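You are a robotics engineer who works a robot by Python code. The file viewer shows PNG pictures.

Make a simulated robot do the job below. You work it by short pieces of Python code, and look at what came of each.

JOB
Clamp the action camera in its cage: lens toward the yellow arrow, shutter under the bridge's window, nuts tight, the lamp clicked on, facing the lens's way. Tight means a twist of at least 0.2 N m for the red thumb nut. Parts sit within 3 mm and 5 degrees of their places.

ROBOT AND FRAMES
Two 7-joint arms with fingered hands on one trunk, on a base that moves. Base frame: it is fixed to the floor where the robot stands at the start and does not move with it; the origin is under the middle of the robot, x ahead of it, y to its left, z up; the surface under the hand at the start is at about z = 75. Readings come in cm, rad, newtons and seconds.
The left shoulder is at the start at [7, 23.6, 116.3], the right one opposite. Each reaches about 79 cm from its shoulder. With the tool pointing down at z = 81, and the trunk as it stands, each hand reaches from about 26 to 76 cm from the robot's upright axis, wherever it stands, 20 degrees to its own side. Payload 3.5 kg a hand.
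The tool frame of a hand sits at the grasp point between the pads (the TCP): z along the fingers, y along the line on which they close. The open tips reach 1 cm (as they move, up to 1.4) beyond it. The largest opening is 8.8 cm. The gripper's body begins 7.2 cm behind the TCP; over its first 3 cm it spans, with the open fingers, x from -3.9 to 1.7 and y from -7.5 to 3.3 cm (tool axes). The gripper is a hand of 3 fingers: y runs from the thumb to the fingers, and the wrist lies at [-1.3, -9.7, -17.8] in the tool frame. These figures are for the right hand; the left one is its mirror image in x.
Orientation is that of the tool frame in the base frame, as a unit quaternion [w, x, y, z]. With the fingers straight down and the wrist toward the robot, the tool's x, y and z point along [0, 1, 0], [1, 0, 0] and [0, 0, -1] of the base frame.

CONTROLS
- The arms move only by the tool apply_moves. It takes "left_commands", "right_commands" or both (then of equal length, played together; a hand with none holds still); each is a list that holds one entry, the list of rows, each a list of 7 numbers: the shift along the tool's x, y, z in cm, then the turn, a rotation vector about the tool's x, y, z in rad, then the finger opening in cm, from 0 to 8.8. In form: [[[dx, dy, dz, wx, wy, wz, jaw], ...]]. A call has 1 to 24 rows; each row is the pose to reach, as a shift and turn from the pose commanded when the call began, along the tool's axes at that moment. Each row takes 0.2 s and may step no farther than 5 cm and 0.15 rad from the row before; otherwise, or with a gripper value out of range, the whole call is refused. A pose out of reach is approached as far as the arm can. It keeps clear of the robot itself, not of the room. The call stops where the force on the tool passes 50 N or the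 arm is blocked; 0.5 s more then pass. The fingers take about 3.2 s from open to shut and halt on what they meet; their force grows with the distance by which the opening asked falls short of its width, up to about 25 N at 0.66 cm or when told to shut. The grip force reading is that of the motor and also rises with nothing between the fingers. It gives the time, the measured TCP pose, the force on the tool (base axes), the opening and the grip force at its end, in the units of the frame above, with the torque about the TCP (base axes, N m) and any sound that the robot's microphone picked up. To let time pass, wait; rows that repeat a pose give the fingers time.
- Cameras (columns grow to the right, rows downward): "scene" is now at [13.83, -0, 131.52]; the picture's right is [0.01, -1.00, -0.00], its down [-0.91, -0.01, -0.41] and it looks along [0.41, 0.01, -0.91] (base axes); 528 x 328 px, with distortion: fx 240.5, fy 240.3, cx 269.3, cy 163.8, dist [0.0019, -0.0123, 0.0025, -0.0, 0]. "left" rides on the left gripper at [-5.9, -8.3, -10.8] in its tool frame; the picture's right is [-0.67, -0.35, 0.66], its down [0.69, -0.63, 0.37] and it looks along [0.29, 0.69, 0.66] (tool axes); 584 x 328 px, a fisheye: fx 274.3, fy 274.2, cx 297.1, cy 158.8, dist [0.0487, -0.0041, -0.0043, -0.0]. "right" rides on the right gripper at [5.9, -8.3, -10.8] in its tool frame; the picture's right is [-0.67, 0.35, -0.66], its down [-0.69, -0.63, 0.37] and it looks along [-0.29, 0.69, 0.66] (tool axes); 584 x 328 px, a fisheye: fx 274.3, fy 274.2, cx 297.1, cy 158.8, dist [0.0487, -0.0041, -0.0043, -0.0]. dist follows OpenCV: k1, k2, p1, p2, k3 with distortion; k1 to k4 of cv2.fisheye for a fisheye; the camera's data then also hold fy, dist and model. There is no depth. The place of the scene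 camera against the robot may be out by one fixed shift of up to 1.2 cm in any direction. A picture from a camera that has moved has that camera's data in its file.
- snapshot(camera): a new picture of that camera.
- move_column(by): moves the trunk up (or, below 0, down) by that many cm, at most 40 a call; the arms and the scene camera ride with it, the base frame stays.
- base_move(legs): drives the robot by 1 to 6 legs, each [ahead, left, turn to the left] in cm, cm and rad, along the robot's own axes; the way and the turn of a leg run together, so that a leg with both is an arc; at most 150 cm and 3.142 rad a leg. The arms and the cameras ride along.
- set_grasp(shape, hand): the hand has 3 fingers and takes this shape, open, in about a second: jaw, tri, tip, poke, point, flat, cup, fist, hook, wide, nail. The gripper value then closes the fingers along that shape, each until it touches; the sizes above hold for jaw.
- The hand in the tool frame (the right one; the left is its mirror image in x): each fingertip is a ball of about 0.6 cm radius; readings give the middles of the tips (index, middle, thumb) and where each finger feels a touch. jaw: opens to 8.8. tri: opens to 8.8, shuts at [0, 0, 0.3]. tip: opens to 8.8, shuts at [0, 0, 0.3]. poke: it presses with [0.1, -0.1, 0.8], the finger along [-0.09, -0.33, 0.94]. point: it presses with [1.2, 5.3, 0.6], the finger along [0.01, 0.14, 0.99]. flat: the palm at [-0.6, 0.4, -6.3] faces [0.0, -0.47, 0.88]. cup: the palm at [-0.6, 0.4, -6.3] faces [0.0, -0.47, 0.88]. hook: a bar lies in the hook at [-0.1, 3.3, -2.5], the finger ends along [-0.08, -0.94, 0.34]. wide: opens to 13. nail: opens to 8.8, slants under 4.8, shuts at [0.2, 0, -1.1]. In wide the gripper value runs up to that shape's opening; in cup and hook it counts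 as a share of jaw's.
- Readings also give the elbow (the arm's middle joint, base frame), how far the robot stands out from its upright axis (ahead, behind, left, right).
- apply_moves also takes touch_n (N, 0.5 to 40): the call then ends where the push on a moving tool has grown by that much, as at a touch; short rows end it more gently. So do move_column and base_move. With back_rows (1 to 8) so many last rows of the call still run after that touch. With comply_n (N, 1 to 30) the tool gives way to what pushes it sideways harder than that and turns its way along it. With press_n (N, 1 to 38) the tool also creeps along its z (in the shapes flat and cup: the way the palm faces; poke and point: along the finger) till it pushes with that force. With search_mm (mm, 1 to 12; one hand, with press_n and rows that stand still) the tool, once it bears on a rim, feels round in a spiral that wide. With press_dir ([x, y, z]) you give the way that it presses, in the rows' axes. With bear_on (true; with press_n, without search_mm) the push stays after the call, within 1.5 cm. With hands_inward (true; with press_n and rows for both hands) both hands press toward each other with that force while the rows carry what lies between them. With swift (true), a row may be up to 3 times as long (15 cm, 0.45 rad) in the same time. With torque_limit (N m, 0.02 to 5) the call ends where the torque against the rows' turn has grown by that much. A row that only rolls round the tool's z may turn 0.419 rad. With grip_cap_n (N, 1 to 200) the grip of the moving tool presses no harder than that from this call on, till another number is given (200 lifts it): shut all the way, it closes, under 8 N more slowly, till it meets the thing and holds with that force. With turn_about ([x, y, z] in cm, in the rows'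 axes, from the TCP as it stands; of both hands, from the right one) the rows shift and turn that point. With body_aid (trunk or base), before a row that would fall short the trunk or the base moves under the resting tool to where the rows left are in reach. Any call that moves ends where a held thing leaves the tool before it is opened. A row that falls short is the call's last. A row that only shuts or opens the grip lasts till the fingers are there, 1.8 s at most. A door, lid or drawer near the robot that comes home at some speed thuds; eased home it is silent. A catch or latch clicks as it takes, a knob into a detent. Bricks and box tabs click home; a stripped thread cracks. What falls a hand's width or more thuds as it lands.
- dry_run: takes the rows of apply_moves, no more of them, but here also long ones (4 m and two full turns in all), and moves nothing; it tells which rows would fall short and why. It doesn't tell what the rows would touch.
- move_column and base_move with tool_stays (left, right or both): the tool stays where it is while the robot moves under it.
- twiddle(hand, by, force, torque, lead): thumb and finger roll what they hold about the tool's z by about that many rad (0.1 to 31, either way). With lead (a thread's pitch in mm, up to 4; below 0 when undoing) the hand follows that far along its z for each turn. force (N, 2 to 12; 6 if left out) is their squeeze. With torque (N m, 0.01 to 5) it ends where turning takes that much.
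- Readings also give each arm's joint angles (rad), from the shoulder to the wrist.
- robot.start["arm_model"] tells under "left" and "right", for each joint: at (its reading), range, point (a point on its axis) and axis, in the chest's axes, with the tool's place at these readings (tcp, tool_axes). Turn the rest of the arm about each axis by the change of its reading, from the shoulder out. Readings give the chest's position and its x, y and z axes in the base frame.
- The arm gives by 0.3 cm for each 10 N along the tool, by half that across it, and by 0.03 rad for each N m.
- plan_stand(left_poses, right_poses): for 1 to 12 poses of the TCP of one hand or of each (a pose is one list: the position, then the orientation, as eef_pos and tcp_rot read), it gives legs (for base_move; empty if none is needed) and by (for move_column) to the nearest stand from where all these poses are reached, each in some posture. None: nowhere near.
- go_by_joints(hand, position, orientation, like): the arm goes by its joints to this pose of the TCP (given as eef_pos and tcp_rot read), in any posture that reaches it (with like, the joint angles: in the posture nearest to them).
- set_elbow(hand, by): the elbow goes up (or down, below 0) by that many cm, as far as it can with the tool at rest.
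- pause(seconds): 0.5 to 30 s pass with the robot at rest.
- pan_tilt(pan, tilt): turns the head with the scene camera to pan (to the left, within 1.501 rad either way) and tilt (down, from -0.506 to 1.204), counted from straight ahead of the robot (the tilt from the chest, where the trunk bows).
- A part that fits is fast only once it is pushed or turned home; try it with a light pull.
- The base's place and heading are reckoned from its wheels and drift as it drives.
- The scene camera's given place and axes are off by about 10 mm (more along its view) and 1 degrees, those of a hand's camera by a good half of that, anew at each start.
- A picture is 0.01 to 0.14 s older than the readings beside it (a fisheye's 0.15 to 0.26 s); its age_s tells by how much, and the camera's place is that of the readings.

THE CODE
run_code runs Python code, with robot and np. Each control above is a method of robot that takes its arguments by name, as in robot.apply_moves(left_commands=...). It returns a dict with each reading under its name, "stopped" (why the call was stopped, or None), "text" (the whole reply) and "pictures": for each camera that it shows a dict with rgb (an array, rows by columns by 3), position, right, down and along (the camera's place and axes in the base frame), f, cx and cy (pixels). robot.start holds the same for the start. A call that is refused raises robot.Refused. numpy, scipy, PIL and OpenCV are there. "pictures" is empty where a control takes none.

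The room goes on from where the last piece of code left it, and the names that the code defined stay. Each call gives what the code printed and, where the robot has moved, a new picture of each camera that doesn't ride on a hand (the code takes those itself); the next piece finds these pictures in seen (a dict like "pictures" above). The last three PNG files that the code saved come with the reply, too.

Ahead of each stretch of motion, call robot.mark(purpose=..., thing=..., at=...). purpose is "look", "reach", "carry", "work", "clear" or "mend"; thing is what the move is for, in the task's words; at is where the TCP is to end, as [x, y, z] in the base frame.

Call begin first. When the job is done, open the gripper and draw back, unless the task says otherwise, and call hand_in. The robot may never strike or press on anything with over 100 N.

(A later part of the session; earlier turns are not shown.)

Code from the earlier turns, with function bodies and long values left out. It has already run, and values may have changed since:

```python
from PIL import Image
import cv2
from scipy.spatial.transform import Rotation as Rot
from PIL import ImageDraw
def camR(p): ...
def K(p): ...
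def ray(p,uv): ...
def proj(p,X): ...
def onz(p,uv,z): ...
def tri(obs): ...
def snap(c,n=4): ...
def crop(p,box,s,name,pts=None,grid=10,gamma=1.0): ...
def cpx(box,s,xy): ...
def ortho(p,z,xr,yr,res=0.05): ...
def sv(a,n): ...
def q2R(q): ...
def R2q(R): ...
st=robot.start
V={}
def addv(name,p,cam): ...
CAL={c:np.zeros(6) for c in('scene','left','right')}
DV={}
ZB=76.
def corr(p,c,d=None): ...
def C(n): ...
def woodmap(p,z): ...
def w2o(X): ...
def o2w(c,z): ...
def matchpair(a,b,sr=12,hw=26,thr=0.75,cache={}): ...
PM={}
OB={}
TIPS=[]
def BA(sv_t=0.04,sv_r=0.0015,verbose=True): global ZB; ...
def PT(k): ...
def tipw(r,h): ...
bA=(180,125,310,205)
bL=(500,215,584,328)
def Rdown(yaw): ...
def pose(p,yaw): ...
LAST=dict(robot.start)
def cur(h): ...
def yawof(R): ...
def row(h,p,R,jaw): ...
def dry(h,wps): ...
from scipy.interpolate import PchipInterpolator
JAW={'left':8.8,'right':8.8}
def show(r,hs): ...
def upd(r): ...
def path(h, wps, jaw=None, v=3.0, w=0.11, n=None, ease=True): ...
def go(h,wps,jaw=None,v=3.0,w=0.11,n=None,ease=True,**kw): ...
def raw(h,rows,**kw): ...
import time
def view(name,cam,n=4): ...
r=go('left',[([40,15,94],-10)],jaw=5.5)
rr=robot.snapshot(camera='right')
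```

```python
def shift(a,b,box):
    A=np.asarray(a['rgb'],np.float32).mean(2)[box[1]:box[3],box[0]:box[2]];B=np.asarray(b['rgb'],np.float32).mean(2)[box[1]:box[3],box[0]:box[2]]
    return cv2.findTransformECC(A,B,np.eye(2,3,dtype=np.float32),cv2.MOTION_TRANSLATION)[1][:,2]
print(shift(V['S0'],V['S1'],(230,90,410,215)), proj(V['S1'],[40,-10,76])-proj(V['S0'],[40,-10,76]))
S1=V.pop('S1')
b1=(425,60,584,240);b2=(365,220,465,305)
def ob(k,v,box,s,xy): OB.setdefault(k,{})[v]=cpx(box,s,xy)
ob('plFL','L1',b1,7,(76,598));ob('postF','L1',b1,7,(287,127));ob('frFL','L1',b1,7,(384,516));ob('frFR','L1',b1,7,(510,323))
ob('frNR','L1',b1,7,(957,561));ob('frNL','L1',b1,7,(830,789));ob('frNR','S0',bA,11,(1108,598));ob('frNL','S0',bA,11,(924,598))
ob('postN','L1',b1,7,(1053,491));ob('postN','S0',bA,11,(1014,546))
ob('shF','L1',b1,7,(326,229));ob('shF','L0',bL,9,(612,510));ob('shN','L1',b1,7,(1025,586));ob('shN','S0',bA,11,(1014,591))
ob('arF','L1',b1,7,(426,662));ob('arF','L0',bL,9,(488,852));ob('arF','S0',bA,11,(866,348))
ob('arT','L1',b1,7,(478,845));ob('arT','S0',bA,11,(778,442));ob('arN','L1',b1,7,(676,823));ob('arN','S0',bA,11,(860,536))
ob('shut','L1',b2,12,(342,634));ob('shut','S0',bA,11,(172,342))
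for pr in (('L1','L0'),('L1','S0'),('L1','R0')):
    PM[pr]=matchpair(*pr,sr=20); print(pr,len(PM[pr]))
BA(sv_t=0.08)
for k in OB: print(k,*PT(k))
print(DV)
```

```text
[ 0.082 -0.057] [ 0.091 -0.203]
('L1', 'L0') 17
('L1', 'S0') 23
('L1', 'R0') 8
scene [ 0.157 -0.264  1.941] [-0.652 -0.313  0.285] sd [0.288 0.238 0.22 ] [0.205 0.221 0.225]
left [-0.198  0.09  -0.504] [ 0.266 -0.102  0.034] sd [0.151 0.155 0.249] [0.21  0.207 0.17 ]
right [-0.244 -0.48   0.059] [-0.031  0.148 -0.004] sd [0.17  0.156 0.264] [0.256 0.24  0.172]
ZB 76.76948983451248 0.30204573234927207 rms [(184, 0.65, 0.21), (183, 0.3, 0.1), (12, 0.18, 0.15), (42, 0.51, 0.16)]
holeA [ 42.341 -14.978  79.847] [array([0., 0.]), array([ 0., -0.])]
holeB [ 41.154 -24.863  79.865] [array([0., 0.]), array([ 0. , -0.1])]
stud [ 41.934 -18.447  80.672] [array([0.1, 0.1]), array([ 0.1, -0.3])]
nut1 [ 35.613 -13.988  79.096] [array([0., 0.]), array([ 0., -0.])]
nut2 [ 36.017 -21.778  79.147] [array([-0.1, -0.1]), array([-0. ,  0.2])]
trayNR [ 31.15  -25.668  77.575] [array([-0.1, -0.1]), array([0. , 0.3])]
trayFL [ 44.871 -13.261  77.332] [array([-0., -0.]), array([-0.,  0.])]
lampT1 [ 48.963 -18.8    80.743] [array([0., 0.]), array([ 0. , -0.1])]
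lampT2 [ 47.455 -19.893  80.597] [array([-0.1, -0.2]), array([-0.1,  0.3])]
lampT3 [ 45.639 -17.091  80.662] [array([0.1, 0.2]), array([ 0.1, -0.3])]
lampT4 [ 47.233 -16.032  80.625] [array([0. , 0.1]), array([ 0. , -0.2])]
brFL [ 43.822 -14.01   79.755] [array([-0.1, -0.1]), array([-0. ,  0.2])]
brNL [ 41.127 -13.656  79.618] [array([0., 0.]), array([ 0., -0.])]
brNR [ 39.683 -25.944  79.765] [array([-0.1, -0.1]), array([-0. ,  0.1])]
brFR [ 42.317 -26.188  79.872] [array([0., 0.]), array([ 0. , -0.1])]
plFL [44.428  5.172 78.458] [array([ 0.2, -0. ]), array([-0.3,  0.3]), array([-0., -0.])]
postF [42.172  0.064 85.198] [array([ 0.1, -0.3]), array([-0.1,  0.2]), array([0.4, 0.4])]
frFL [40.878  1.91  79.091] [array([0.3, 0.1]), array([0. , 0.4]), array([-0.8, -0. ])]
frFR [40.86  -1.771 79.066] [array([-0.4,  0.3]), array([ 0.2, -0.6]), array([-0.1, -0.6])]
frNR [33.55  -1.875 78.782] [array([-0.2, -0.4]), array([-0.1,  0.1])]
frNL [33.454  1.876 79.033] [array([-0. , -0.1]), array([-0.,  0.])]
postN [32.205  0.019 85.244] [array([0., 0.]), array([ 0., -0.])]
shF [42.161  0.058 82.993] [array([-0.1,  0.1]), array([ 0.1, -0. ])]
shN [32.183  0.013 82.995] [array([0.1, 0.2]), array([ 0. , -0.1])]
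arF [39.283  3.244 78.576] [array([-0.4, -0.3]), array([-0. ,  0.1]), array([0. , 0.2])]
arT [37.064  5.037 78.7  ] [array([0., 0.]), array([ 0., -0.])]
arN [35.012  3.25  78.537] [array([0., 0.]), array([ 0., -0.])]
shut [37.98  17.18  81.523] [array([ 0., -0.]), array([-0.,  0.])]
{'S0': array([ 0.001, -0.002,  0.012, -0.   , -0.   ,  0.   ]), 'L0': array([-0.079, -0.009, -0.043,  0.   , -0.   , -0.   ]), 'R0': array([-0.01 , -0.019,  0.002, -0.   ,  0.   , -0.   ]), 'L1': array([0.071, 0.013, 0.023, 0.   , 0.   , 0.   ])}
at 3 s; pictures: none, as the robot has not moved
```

```python
def oimg(p,z,c,half,res=0.015,polys=(),gamma=.8,step=1):
    hx,hy=(half,half) if np.isscalar(half) else half
    xr=(c[0]-hx,c[0]+hx);yr=(c[1]-hy,c[1]+hy)
    a=np.clip(ortho(p,z,xr,yr,res)/255,0,1)**gamma*255
    im=Image.fromarray(a.astype(np.uint8));d=ImageDraw.Draw(im)
    f=lambda X:((yr[1]-X[1])/res,(xr[1]-X[0])/res)
    for x in np.arange(np.ceil(xr[0]),xr[1],step):
        d.text((0,f((x,0))[1]-5),'%g'%x,fill=(255,0,255))
        for y in np.arange(np.ceil(yr[0]),yr[1],step):
            u,v=f((x,y));d.line([u-2,v,u+2,v],fill=(255,0,255));d.line([u,v-2,u,v+2],fill=(255,0,255))
    for y in np.arange(np.ceil(yr[0]),yr[1],step): d.text((f((0,y))[0]-5,0),'%g'%y,fill=(255,0,255))
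    for P in polys: d.line([f(X) for X in P],fill=(0,255,0))
    return im
def hcat(ims,name):
    W=sum(i.width for i in ims);H=max(i.height for i in ims);o=Image.new('RGB',(W,H));x=0
    for i in ims:o.paste(i,(x,0));x+=i.width
    o.save(name)
def rect(c,l,w,yaw,z):
    a=np.radians(yaw);e=np.array([np.cos(a),np.sin(a)]);n=np.array([-e[1],e[0]])
    return np.array([np.r_[np.array(c[:2])+i*l/2*e+j*w/2*n,z] for i,j in((1,1),(1,-1),(-1,-1),(-1,1),(1,1))])
def circ(c,r,z=None):
    t=np.linspace(0,2*np.pi,41);return np.c_[c[0]+r*np.cos(t),c[1]+r*np.sin(t),np.full(41,c[2] if z is None else z)]
def boxl(c,l,w,yaw,z0,z1):
    a=rect(c,l,w,yaw,z0);b=rect(c,l,w,yaw,z1);return [a,b]+[np.array([a[i],b[i]]) for i in range(4)]
def over(p,box,s,polys,name=None,gamma=.8,pts=None):
    im=crop(p,box,s,None,gamma=gamma,pts=None if pts is None else proj(p,np.array(pts).reshape(-1,3)));d=ImageDraw.Draw(im)
    for P in polys:
        P=np.array(P);Q=np.vstack([np.linspace(P[i],P[i+1],6) for i in range(len(P)-1)])
        uv=(proj(p,Q)-box[:2]+.5)*s;d.line([tuple(x) for x in uv],fill=(0,255,0))
    if name: im.save(name)
    return im
hcat([oimg(C(v),81.3,(37.5,15.5),(3.5,5)) for v in('L1','S0')],'a.png')
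hcat([oimg(C(v),79.0,(37.2,0),(5.5,3.5),polys=[rect((37.18,0.03),6.2,2.4,.25,0)]) for v in('L1','S0','L0')],'b.png')
```

```text
at 3 s; pictures: a.png, b.png
```

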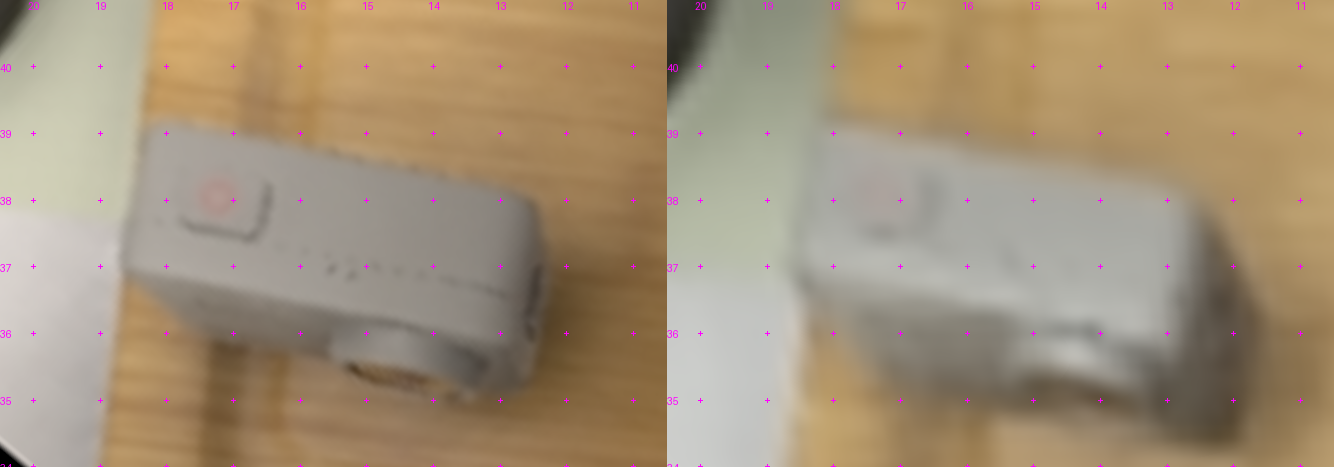

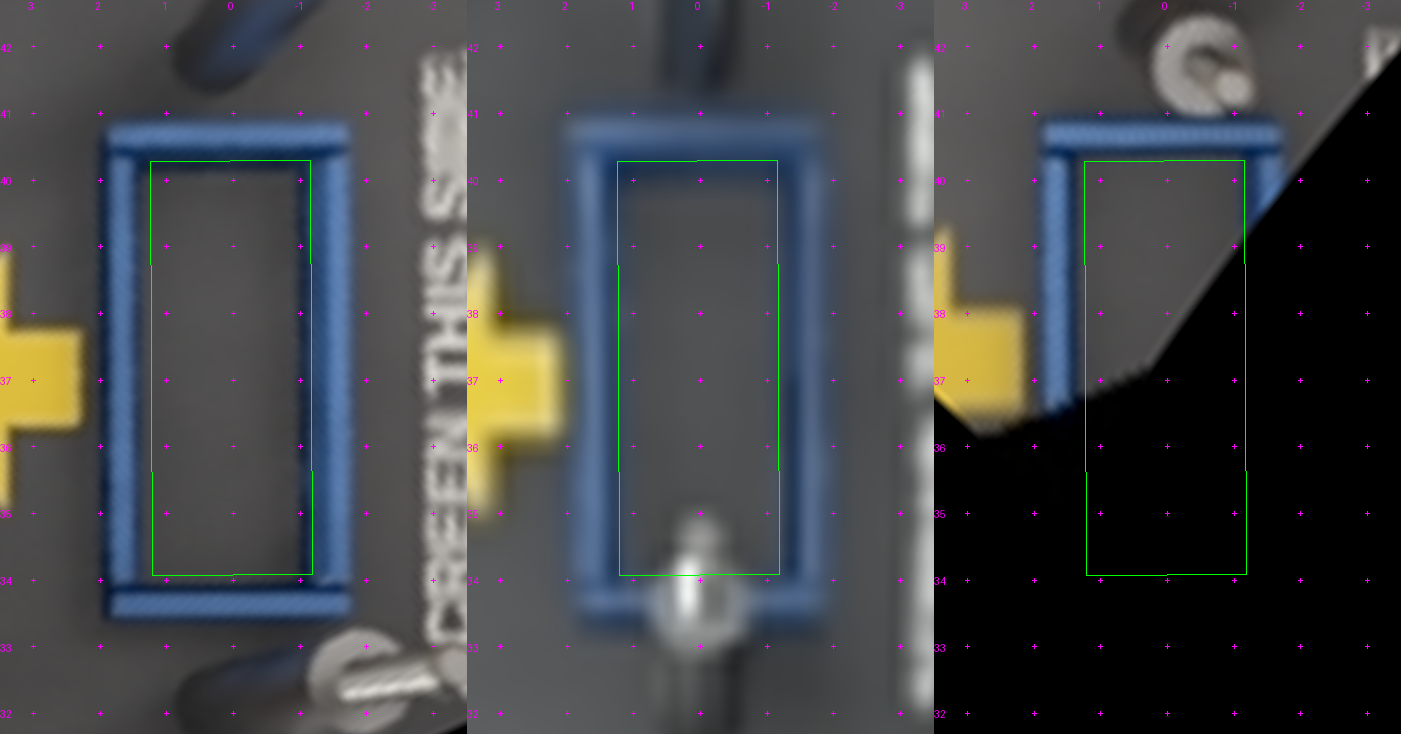

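```python
camc=np.array([37.5,15.55]);cyaw=-10.8
g=camc+0.7*Rdown(cyaw)[:2,0]
robot.mark(purpose='reach',thing='action camera',at=[g[0],g[1],80.0])
r=go('left',[([g[0],g[1],84],cyaw)],jaw=4.6,v=2.2)
view('L2','left');crop(V['L2'],(0,0,584,328),2.5,'a.png',grid=20)
over(C('L2'),(260,140,440,328),6,boxl(camc,2.4,6.2,cyaw,ZB,81.3),'b.png',pts=tipw(r,'left'))
```

```text
t 4.4 stopped: None
left [37.46, 16.12, 83.95] yaw -11.0 z [-0.003  0.003 -1.   ] F [0.1, -0.2, 0.0] T [0.03, -0.01, 0.05] open 4.61 grip 0.0 tips [[-0.49, 2.87, 0.36], [0.91, 2.86, 0.22], [0.03, -2.98, 0.27]]
  > left joints allow a turn about the tool's z of: [5.411, -0.698]
L2 cam in tool [ -5.861  -7.922 -10.881]
at 4 s; pictures: scene, a.png, b.png
```

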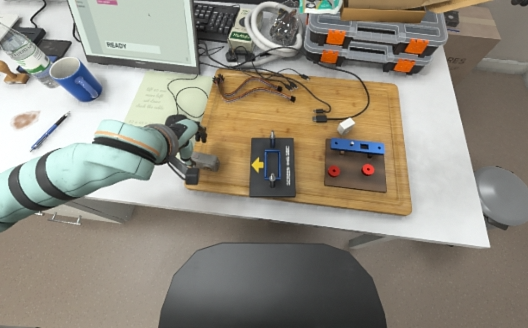

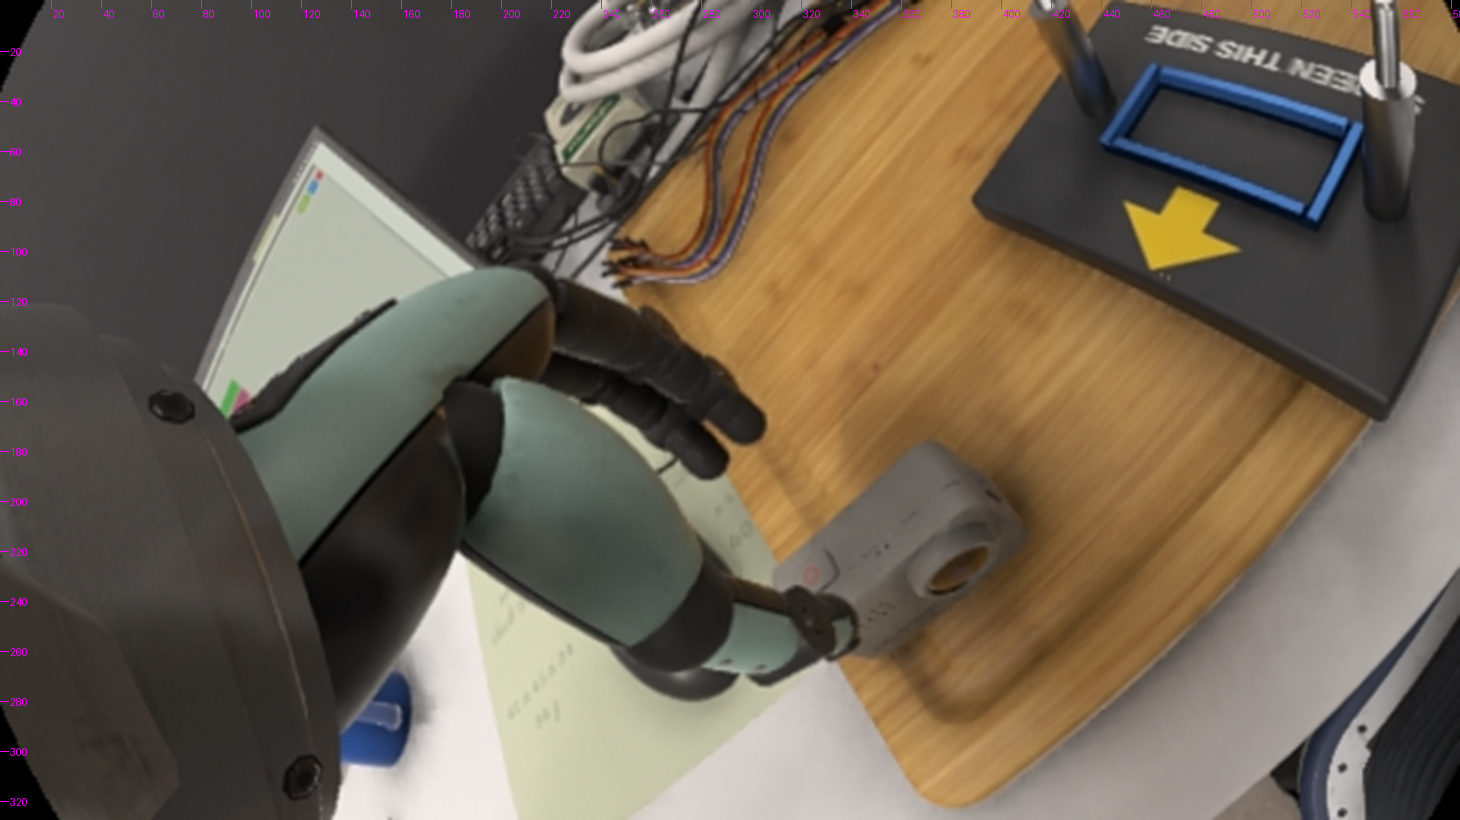

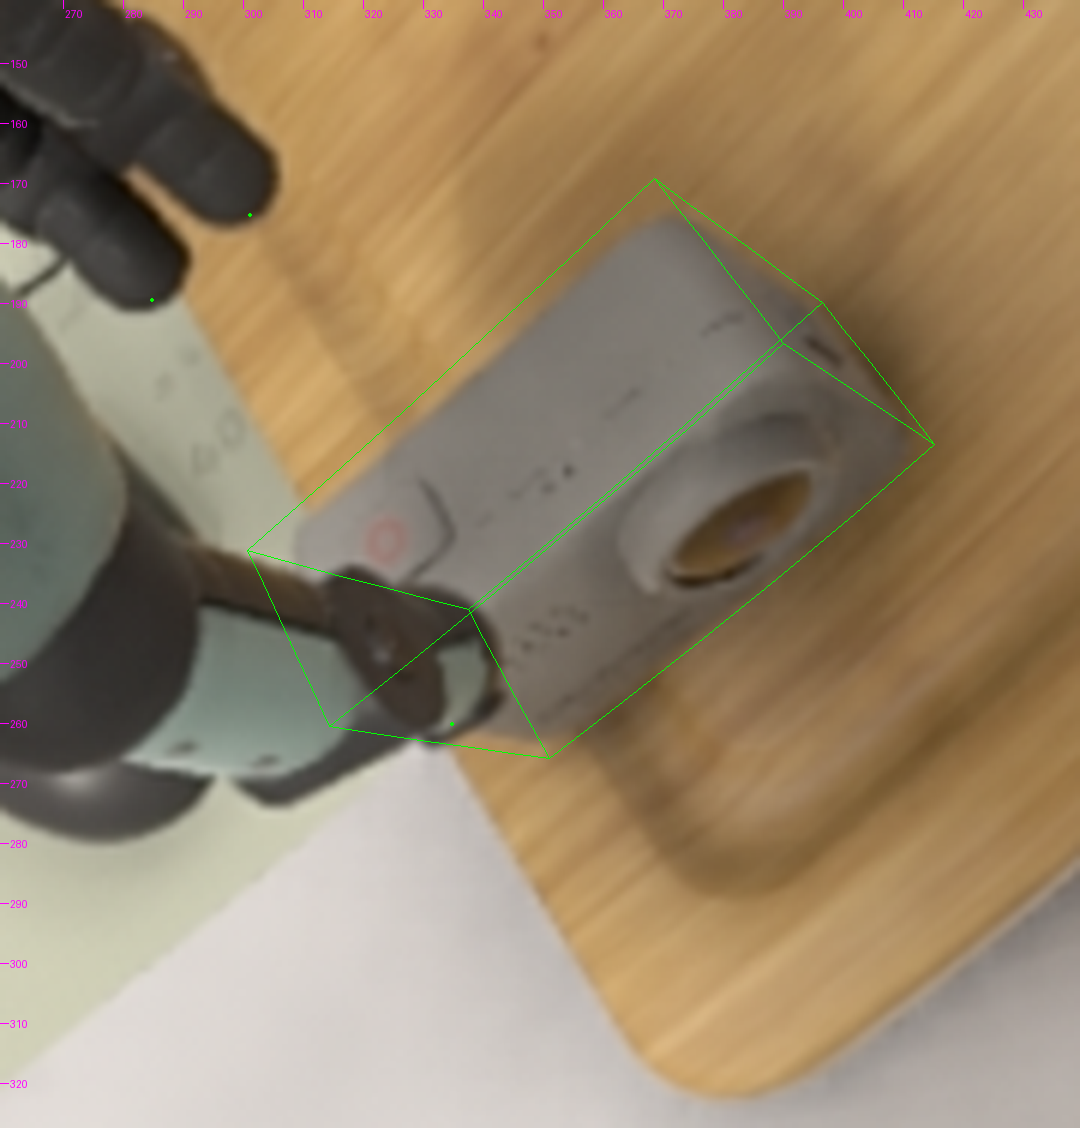

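```python
b3=(260,140,440,328);b4=(380,0,584,175)
ob('shut','L2',b3,6,(386,541));ob('mic1','L2',b3,6,(548,487));ob('mic2','L2',b3,6,(569,470));ob('mic1','L1',b2,12,(594,569));ob('mic2','L1',b2,12,(631,548))
for pr in (('L2','L1'),('L2','L0'),('L2','S0')):
    PM[pr]=matchpair(*pr,sr=14); print(pr,len(PM[pr]))
BA(sv_t=0.12)
print(DV)
for k in('shut','mic1','mic2'):print(k,*PT(k))
crop(V['L2'],b4,7,'a.png',gamma=.7,pts=proj(C('L2'),[PT(k)[0] for k in('plFL','frFL','frFR','frNL','frNR','shN','shF','arF','arT','arN')]))
```

```text
('L2', 'L1') 15
('L2', 'L0') 9
('L2', 'S0') 13
scene [ 0.12  -0.137  1.979] [-0.574 -0.308  0.201] sd [0.295 0.245 0.234] [0.192 0.213 0.226]
left [-0.168  0.202 -0.438] [ 0.286 -0.316 -0.079] sd [0.156 0.162 0.253] [0.198 0.181 0.164]
right [-0.2   -0.407  0.184] [ 0.047  0.246 -0.067] sd [0.182 0.171 0.268] [0.255 0.235 0.173]
ZB 76.36398285796682 0.29469239343509407 rms [(258, 0.65, 0.24), (198, 0.29, 0.09), (12, 0.2, 0.13), (48, 0.61, 0.24)]
{'S0': array([ 0.002, -0.002,  0.029, -0.   , -0.   ,  0.   ]), 'L0': array([-0.066, -0.065,  0.019,  0.001, -0.   , -0.   ]), 'R0': array([-0.018, -0.037,  0.017,  0.   ,  0.   , -0.   ]), 'L1': array([ 0.194,  0.062,  0.128, -0.   ,  0.001,  0.   ]), 'L2': array([-0.143,  0.021, -0.186, -0.   , -0.   , -0.   ])}
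shut [38.076 17.325 81.1  ] [array([-0.1, -0. ]), array([0. , 0.1]), array([-0.1, -0.1])]
mic1 [37.044 15.641 80.913] [array([-0.,  0.]), array([ 0., -0.])]
mic2 [36.92  15.327 81.012] [array([ 0., -0.]), array([-0.,  0.])]
at 4 s; pictures: a.png
```

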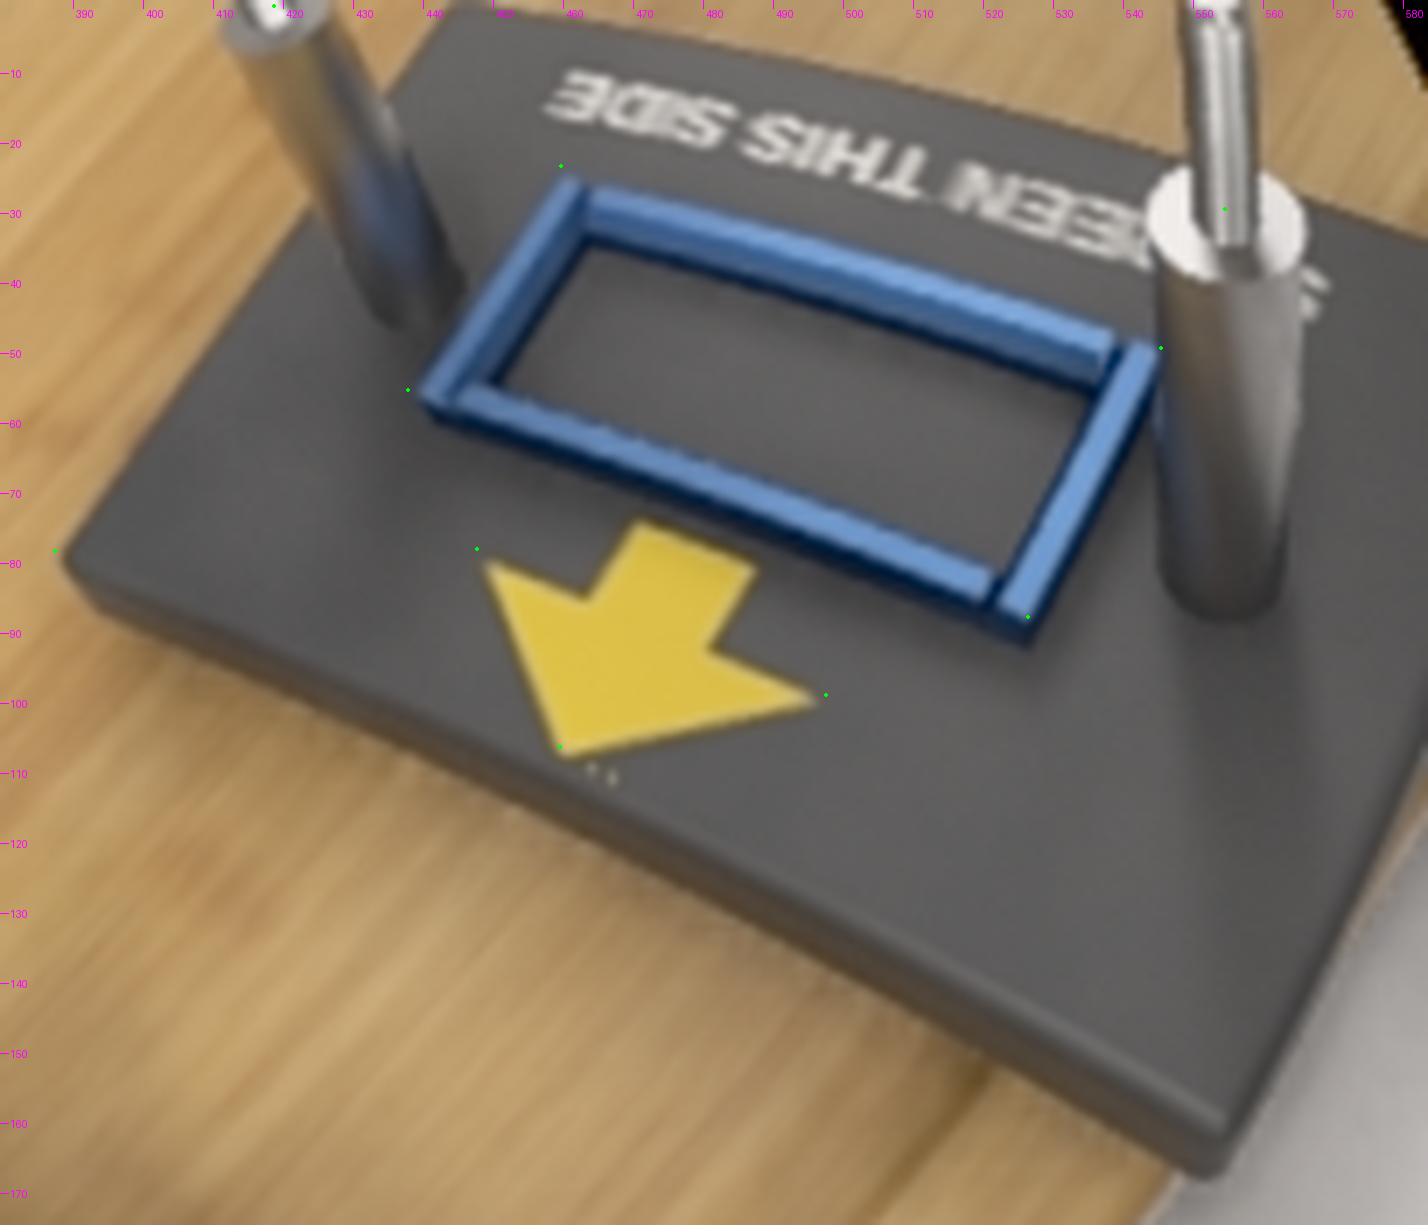

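```python
MNT={'left':np.array([-5.9,-8.3,-10.8]),'right':np.array([5.9,-8.3,-10.8])}
def orth(M): u,s,vt=np.linalg.svd(M);return u@vt
V['L0']['T'],V['L0']['R']=np.array(st['left_eef_pos']),q2R(st['left_tcp_rot'])
V['R0']['T'],V['R0']['R']=np.array(st['right_eef_pos']),q2R(st['right_tcp_rot'])
MR={'left':orth(sum(V[v]['R'].T@camR(V[v]) for v in('L0','L1','L2')))}
MR['right']=np.diag([-1,1,1])@MR['left']@np.diag([-1,1,1])
print(MR['right'],V['R0']['R'].T@camR(V['R0']))
# commanded chains
V['L0']['chain']=(0,np.zeros(3));V['L1']['chain']=(0,np.array([40,15,94])-V['L0']['T']);V['L2']['chain']=(0,V['L1']['chain'][1]+np.r_[g,84]-V['L1']['T'])
V['R0']['chain']=(1,np.zeros(3))
CH={'left':[0,V['L2']['chain'][1].copy()],'right':[1,np.zeros(3)]};NCH=[2]
def fuse():
    ch={}
    for v,p in V.items():
        if p['cam']=='scene': continue
        p.setdefault('pos_raw',np.array(p['position']))
        p['Rt']=orth(camR(p)@MR[p['cam']].T)
        p['meas']=(p['T']+p['pos_raw']-p['Rt']@MNT[p['cam']])/2
        ch.setdefault(p['chain'][0],[]).append(p)
    for ps in ch.values():
        off=np.mean([p['meas']-p['chain'][1] for p in ps],0)
        for p in ps:
            p['Tf']=0.65*(p['chain'][1]+off)+0.35*p['meas']; p['position']=p['Tf']+p['Rt']@MNT[p['cam']]
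    TIPS[:]=[(v,V[v]['Tf']+V[v]['Rt']@np.array(x),uv,s) for v,x,uv,s in TIPL]
TIPL=[('L0',st['left_fingertips'][0],(287,149.5),5),('L0',st['left_fingertips'][1],(273,163.5),5),('R0',st['right_fingertips'][0],(315.5,154),5),('R0',st['right_fingertips'][1],(329,168.5),5)]
def toolof(v):
    p=C(v);h=V[v]['cam'];Rn=camR(p)@Rot.from_rotvec(CAL[h][3:]).as_matrix().T
    Rt=Rn@MR[h].T; return p['position']-Rn@CAL[h][:3]-Rt@MNT[h],Rt
EST={}
def sync(v):
    h=V[v]['cam'];EST[h]=toolof(v);print('sync',h,EST[h][0],'yaw %.2f'%yawof(EST[h][1]),EST[h][1][:,2])
def cur(h): return EST[h][0].copy(),EST[h][1].copy()
def rd(h): return np.array(LAST[h+'_eef_pos'],float),q2R(LAST[h+'_tcp_rot'])
def newchain(h): CH[h]=[NCH[0],np.zeros(3)];NCH[0]+=1;EST[h]=rd(h)
def after(h,rows,r,kw):
    JAW[h]=rows[-1][6]
    if r['stopped'] or any(k in kw for k in('press_n','comply_n','turn_about')): newchain(h);return
    p,R=EST[h];d=R@np.array(rows[-1][:3]);EST[h]=(p+d,R@Rot.from_rotvec(rows[-1][3:6]).as_matrix());CH[h][1]=CH[h][1]+d
    print('  est',EST[h][0],'reading-est',rd(h)[0]-EST[h][0])
def both(cmds,**kw):
    cmds={h:[[float(a) for a in q] for q in rows] for h,rows in cmds.items()}
    r=upd(robot.apply_moves(**{h+'_commands':[rows] for h,rows in cmds.items()},**kw));show(r,list(cmds))
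    for h,rows in cmds.items(): after(h,rows,r,kw)
    return r
def raw(h,rows,**kw): return both({h:rows},**kw)
def go(h,wps,jaw=None,v=3.0,w=0.11,n=None,ease=True,**kw): return both({h:path(h,wps,jaw,v,w,n,ease)},**kw)
def view(name,cam,n=5):
    time.sleep(0.3)
    p=addv(name,snap(cam,n),cam)
    if cam!='scene':
        p['T'],p['R']=rd(cam);p['tips']=np.array(LAST[cam+'_fingertips']);p['chain']=(CH[cam][0],CH[cam][1].copy());fuse()
        print(name,'cam-derived tcp',p['pos_raw']-p['Rt']@MNT[cam],'read',p['T'])
    return p
for k,xy in {'plFL':(60,558),'frFL':(415,396),'frFR':(566,172),'frNR':(1163,348),'frNL':(1031,624),'shN':(1226,222),'arF':(481,558),'arT':(562,760),'arN':(824,703)}.items(): ob(k,'L2',b4,7,xy)
fuse();BA(sv_t=0.09);print(DV)
for k in ('shut','mic1','mic2','plFL','frFL','frFR','frNL','frNR','shN','shF','postN','postF','arF','arT','arN'):print(k,*PT(k))
sync('L2');sync('R0')
zt=PT('mic1')[0][2]
hcat([oimg(C(v),zt,(37.5,15.5),(3.5,4)) for v in('L2','L1','S0')],'a.png')
```

```text
[[-0.669 -0.686 -0.285]
 [ 0.348 -0.629  0.695]
 [-0.656  0.366  0.66 ]] [[-0.669 -0.686 -0.286]
 [ 0.348 -0.629  0.695]
 [-0.657  0.365  0.66 ]]
scene [0.251 0.124 1.89 ] [-0.466 -0.356  0.1  ] sd [0.292 0.248 0.256] [0.188 0.21  0.225]
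left [-0.078  0.203 -0.437] [ 0.278 -0.395 -0.2  ] sd [0.18  0.188 0.254] [0.19  0.178 0.165]
right [-0.121 -0.192  0.154] [ 0.117  0.295 -0.142] sd [0.208 0.192 0.276] [0.251 0.237 0.184]
ZB 76.18643467369935 0.27740025483501096 rms [(258, 0.66, 0.23), (225, 0.32, 0.13), (12, 0.27, 0.12), (48, 0.61, 0.26)]
{'S0': array([ 0.002,  0.001,  0.015, -0.   , -0.   ,  0.   ]), 'L0': array([ 0.012, -0.075,  0.066,  0.001, -0.   , -0.   ]), 'R0': array([-0.006, -0.01 ,  0.008,  0.   ,  0.   , -0.   ]), 'L1': array([ 0.103,  0.097,  0.076, -0.   ,  0.   ,  0.001]), 'L2': array([-0.12 , -0.011, -0.163, -0.001, -0.   , -0.   ])}
shut [37.954 17.309 80.934] [array([-0.1, -0. ]), array([0. , 0.1]), array([-0.1, -0. ])]
mic1 [36.925 15.616 80.752] [array([-0.1,  0.1]), array([ 0.1, -0.1])]
mic2 [36.8   15.301 80.853] [array([-0.,  0.]), array([ 0., -0.])]
plFL [44.548  5.197 77.784] [array([0.2, 0.1]), array([-0.4,  0.2]), array([0.1, 0.2]), array([-0.3, -0.4])]
frFL [40.953  1.877 78.437] [array([0.4, 0.2]), array([-0. ,  0.4]), array([-0.6,  0.2]), array([-0.5, -0.3])]
frFR [40.951 -1.845 78.418] [array([-0.4,  0.4]), array([ 0.1, -0.6]), array([ 0. , -0.4]), array([-0.3, -0.2])]
frNL [33.444  1.826 78.388] [array([ 0., -0.]), array([-0. ,  0.1]), array([-0.3, -0.2])]
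frNR [33.55  -1.958 78.205] [array([-0. , -0.5]), array([-0.1,  0.1]), array([-0.1,  0.2])]
shN [32.169 -0.063 82.347] [array([-0.1,  0.4]), array([ 0.1, -0. ]), array([ 0. , -0.3])]
shF [42.238  0.018 82.44 ] [array([-0.,  0.]), array([ 0., -0.])]
postN [32.169 -0.048 84.688] [array([-0., -0.]), array([-0.,  0.])]
postF [42.238  0.028 84.681] [array([ 0.1, -0.2]), array([-0.1,  0.2]), array([0.4, 0.3])]
arF [39.343  3.23  77.896] [array([-0.4, -0.1]), array([-0.2,  0.1]), array([0.1, 0.3]), array([-0.2, -0.5])]
arT [37.124  5.036 77.939] [array([-0.2,  0.3]), array([0.1, 0.1]), array([-0.2, -0.4])]
arN [35.045  3.224 77.846] [array([-0.2,  0.2]), array([0., 0.]), array([ 0.2, -0.2])]
sync left [37.664 16.148 84.178] yaw -10.96 [-0.001  0.001 -1.   ]
sync right [ 44.208 -34.57  109.119] yaw 0.00 [-0.001  0.    -1.   ]
at 4 s; pictures: a.png
```

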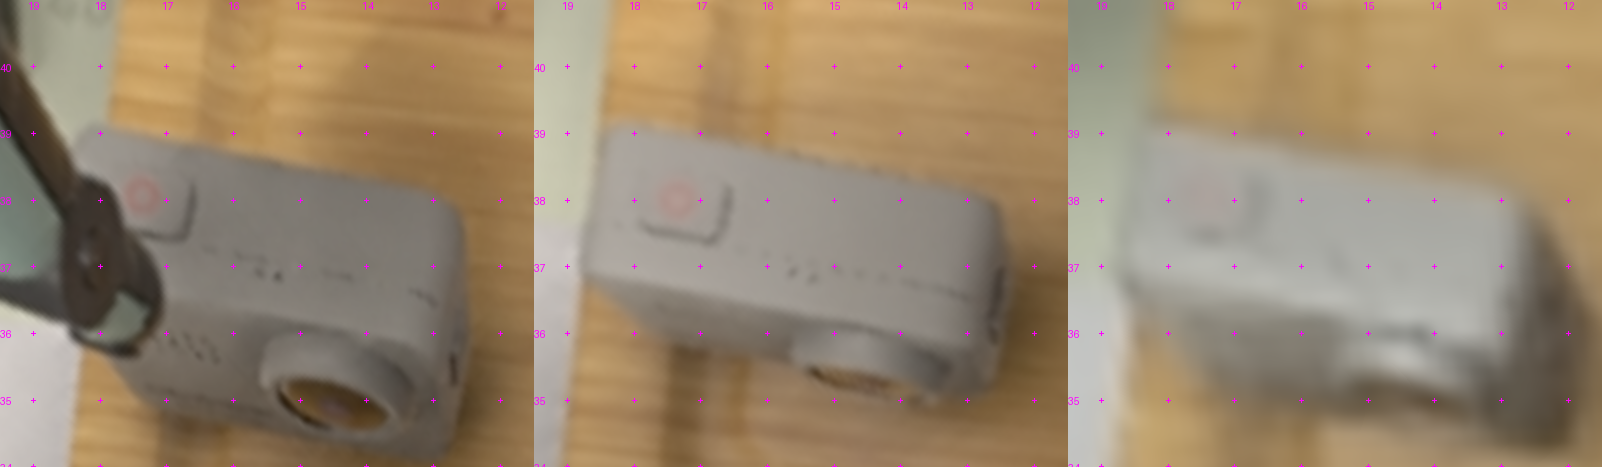

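```python
camc=np.array([37.48,15.62]);cyaw=-10.5
g=camc+0.85*Rdown(cyaw)[:2,0]
robot.mark(purpose='reach',thing='action camera',at=[g[0],g[1],79.7])
rows=path('left',[([g[0],g[1],82],cyaw),([g[0],g[1],79.7],cyaw)],v=1.2)
rows.append(rows[-1][:6]+[0]);
r=raw('left',rows,grip_cap_n=12)
view('L3','left');
over(C('L3'),(240,120,420,300),6,boxl(camc,2.4,6.2,cyaw,ZB,80.75),'b.png',pts=tipw(r,'left'))
crop(V['L3'],(0,0,584,328),2.5,'a.png',grid=20)
```

```text
t 7.6 stopped: None
left [37.5, 16.5, 79.56] yaw -10.6 z [-0.001  0.002 -1.   ] F [0.3, -0.5, 0.5] T [0.02, -0.02, 0.0] open 1.86 grip 11.8 tips [[-0.49, 1.45, 0.36], [0.88, 1.52, 0.26], [0.01, -1.66, 0.17]]
  > left_touch: [[-0.49, 1.07, 0.43], [0.85, 1.17, 0.27], [-0.06, -1.3, 0.2]]
  > left joints allow a turn about the tool's z of: [5.236, -1.396]
  est [37.635 16.456 79.7  ] reading-est [-0.135  0.044 -0.14 ]
L3 cam-derived tcp [37.691 16.317 79.591] read [37.5  16.5  79.56]
at 8 s; pictures: scene, b.png, a.png
```

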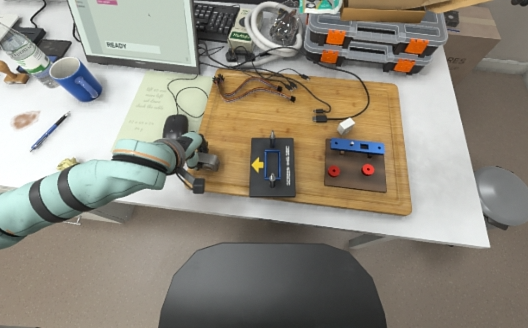

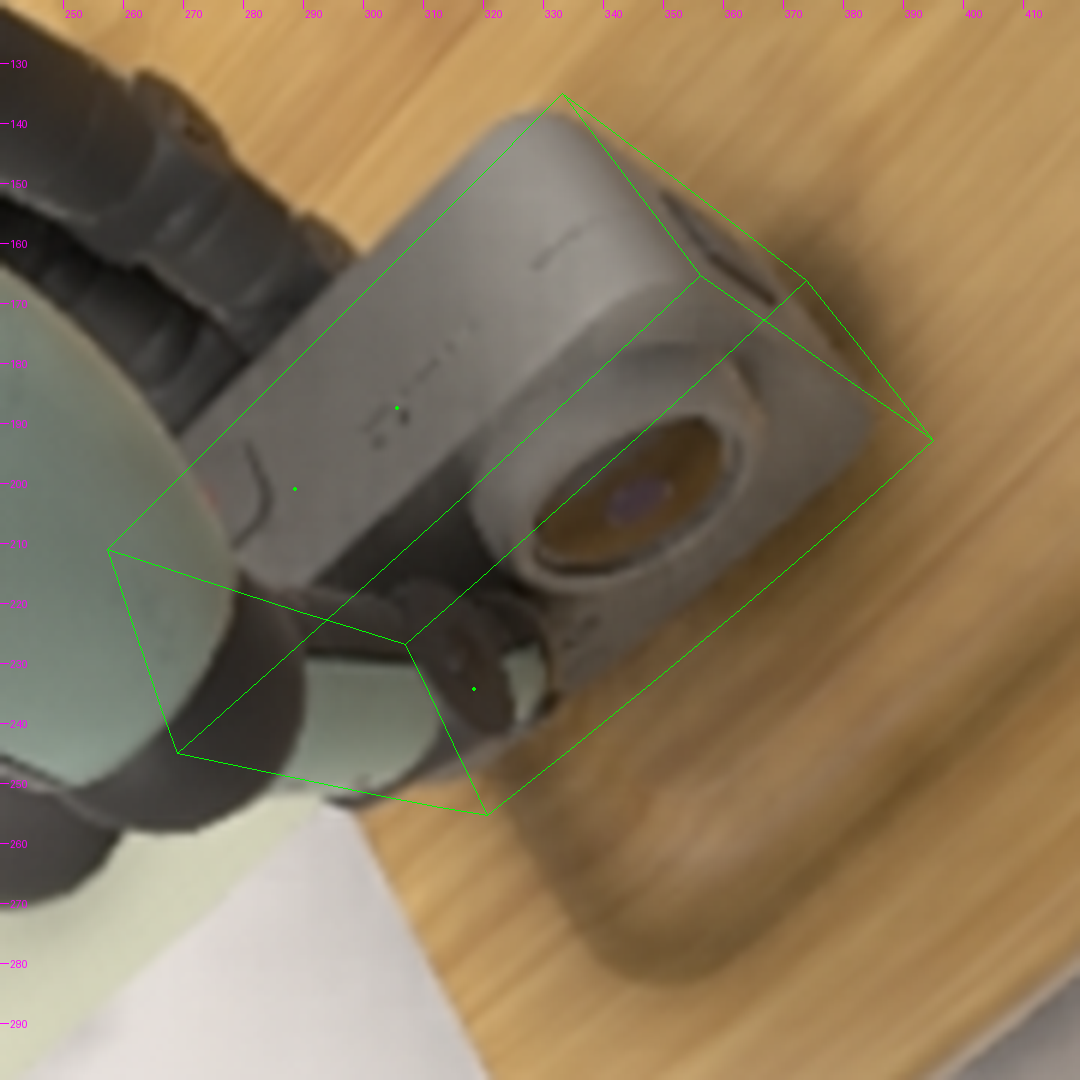

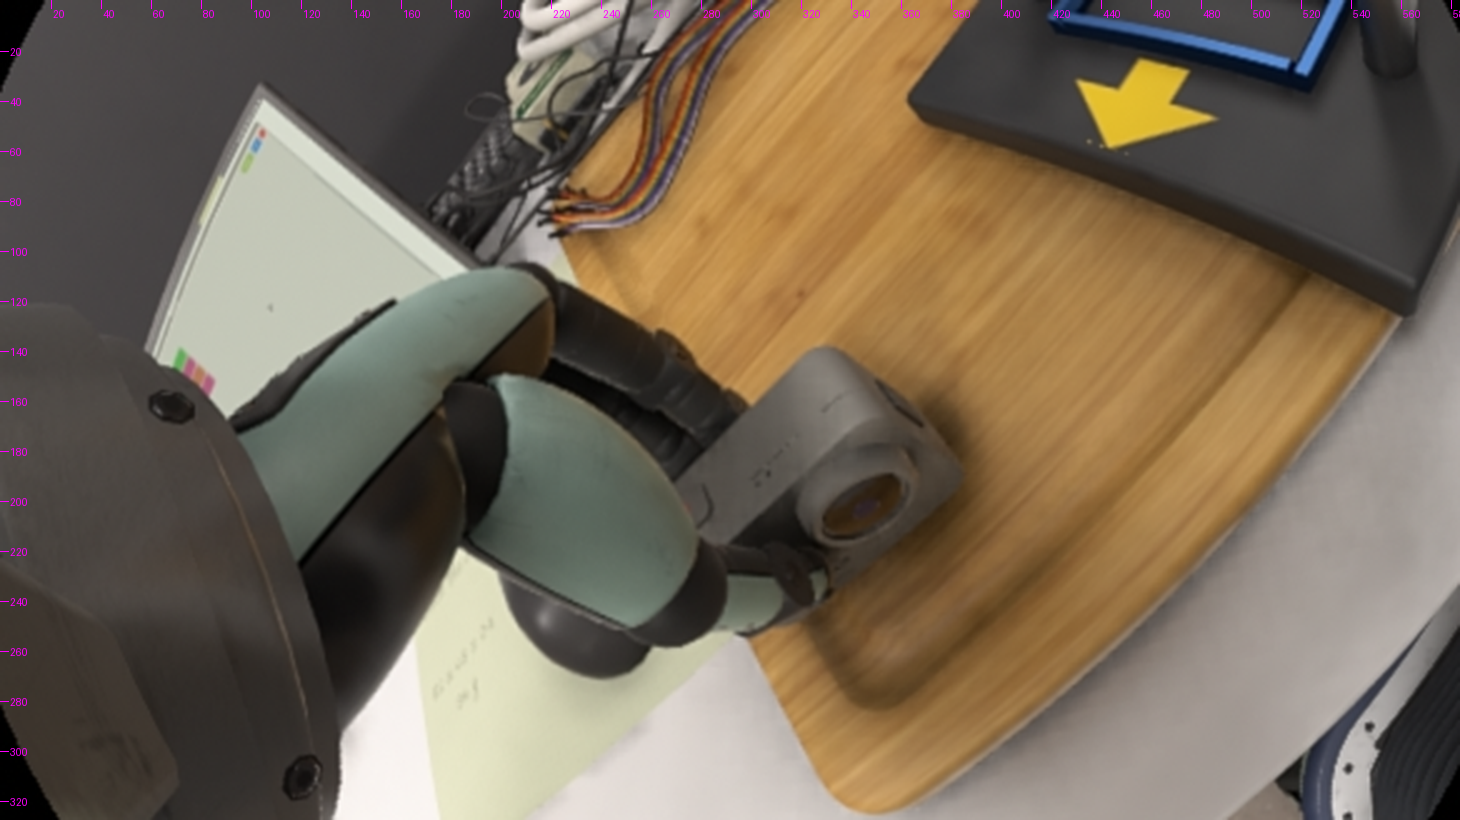

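```python
for pr in (('L3','L2'),('L3','L1')):
    PM[pr]=matchpair(*pr,sr=14); print(pr,len(PM[pr]))
BA(sv_t=0.09);print(DV['L3'])
sync('L3')
b5=(240,120,420,300)
print(PT('mic1'),PT('mic2'),PT('shut'))
zt=PT('mic1')[0][2]
im1=over(C('L3'),b5,5,boxl(camc,2.4,6.2,cyaw,ZB,zt),pts=[PT(k)[0] for k in('mic1','mic2','shut')])
im2=over(C('L2'),(280,120,430,300),5,boxl(camc,2.4,6.2,cyaw,ZB,zt),pts=[PT(k)[0] for k in('mic1','mic2','shut')])
hcat([im1,im2],'b.png')
crop(V['L3'],(350,0,584,135),6,'a.png',gamma=.7,pts=proj(C('L3'),[PT(k)[0] for k in('plFL','frFL','frNL','arF','arT','arN')]))
```

```text
('L3', 'L2') 15
('L3', 'L1') 16
scene [0.343 0.108 1.941] [-0.416 -0.4    0.048] sd [0.289 0.244 0.254] [0.183 0.207 0.22 ]
left [-0.026  0.161 -0.518] [ 0.279 -0.491 -0.214] sd [0.179 0.185 0.252] [0.184 0.161 0.158]
right [-0.174 -0.237  0.099] [ 0.182  0.302 -0.15 ] sd [0.206 0.191 0.274] [0.248 0.234 0.181]
ZB 76.43622281473235 0.25740981889827874 rms [(320, 0.9, 0.26), (225, 0.32, 0.13), (12, 0.2, 0.16), (54, 0.68, 0.35)]
[ 0.069  0.14   0.035  0.    -0.     0.001]
sync left [37.594 16.488 79.429] yaw -10.62 [-0.004  0.002 -1.   ]
(array([36.871, 15.486, 80.978]), [array([-0.1,  0.1]), array([ 0., -0.])]) (array([36.748, 15.173, 81.077]), [array([ 0., -0.]), array([-0.,  0.])]) (array([37.893, 17.17 , 81.163]), [array([-0.1, -0. ]), array([0. , 0.1]), array([-0.1, -0. ])])
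at 8 s; pictures: b.png, a.png
```

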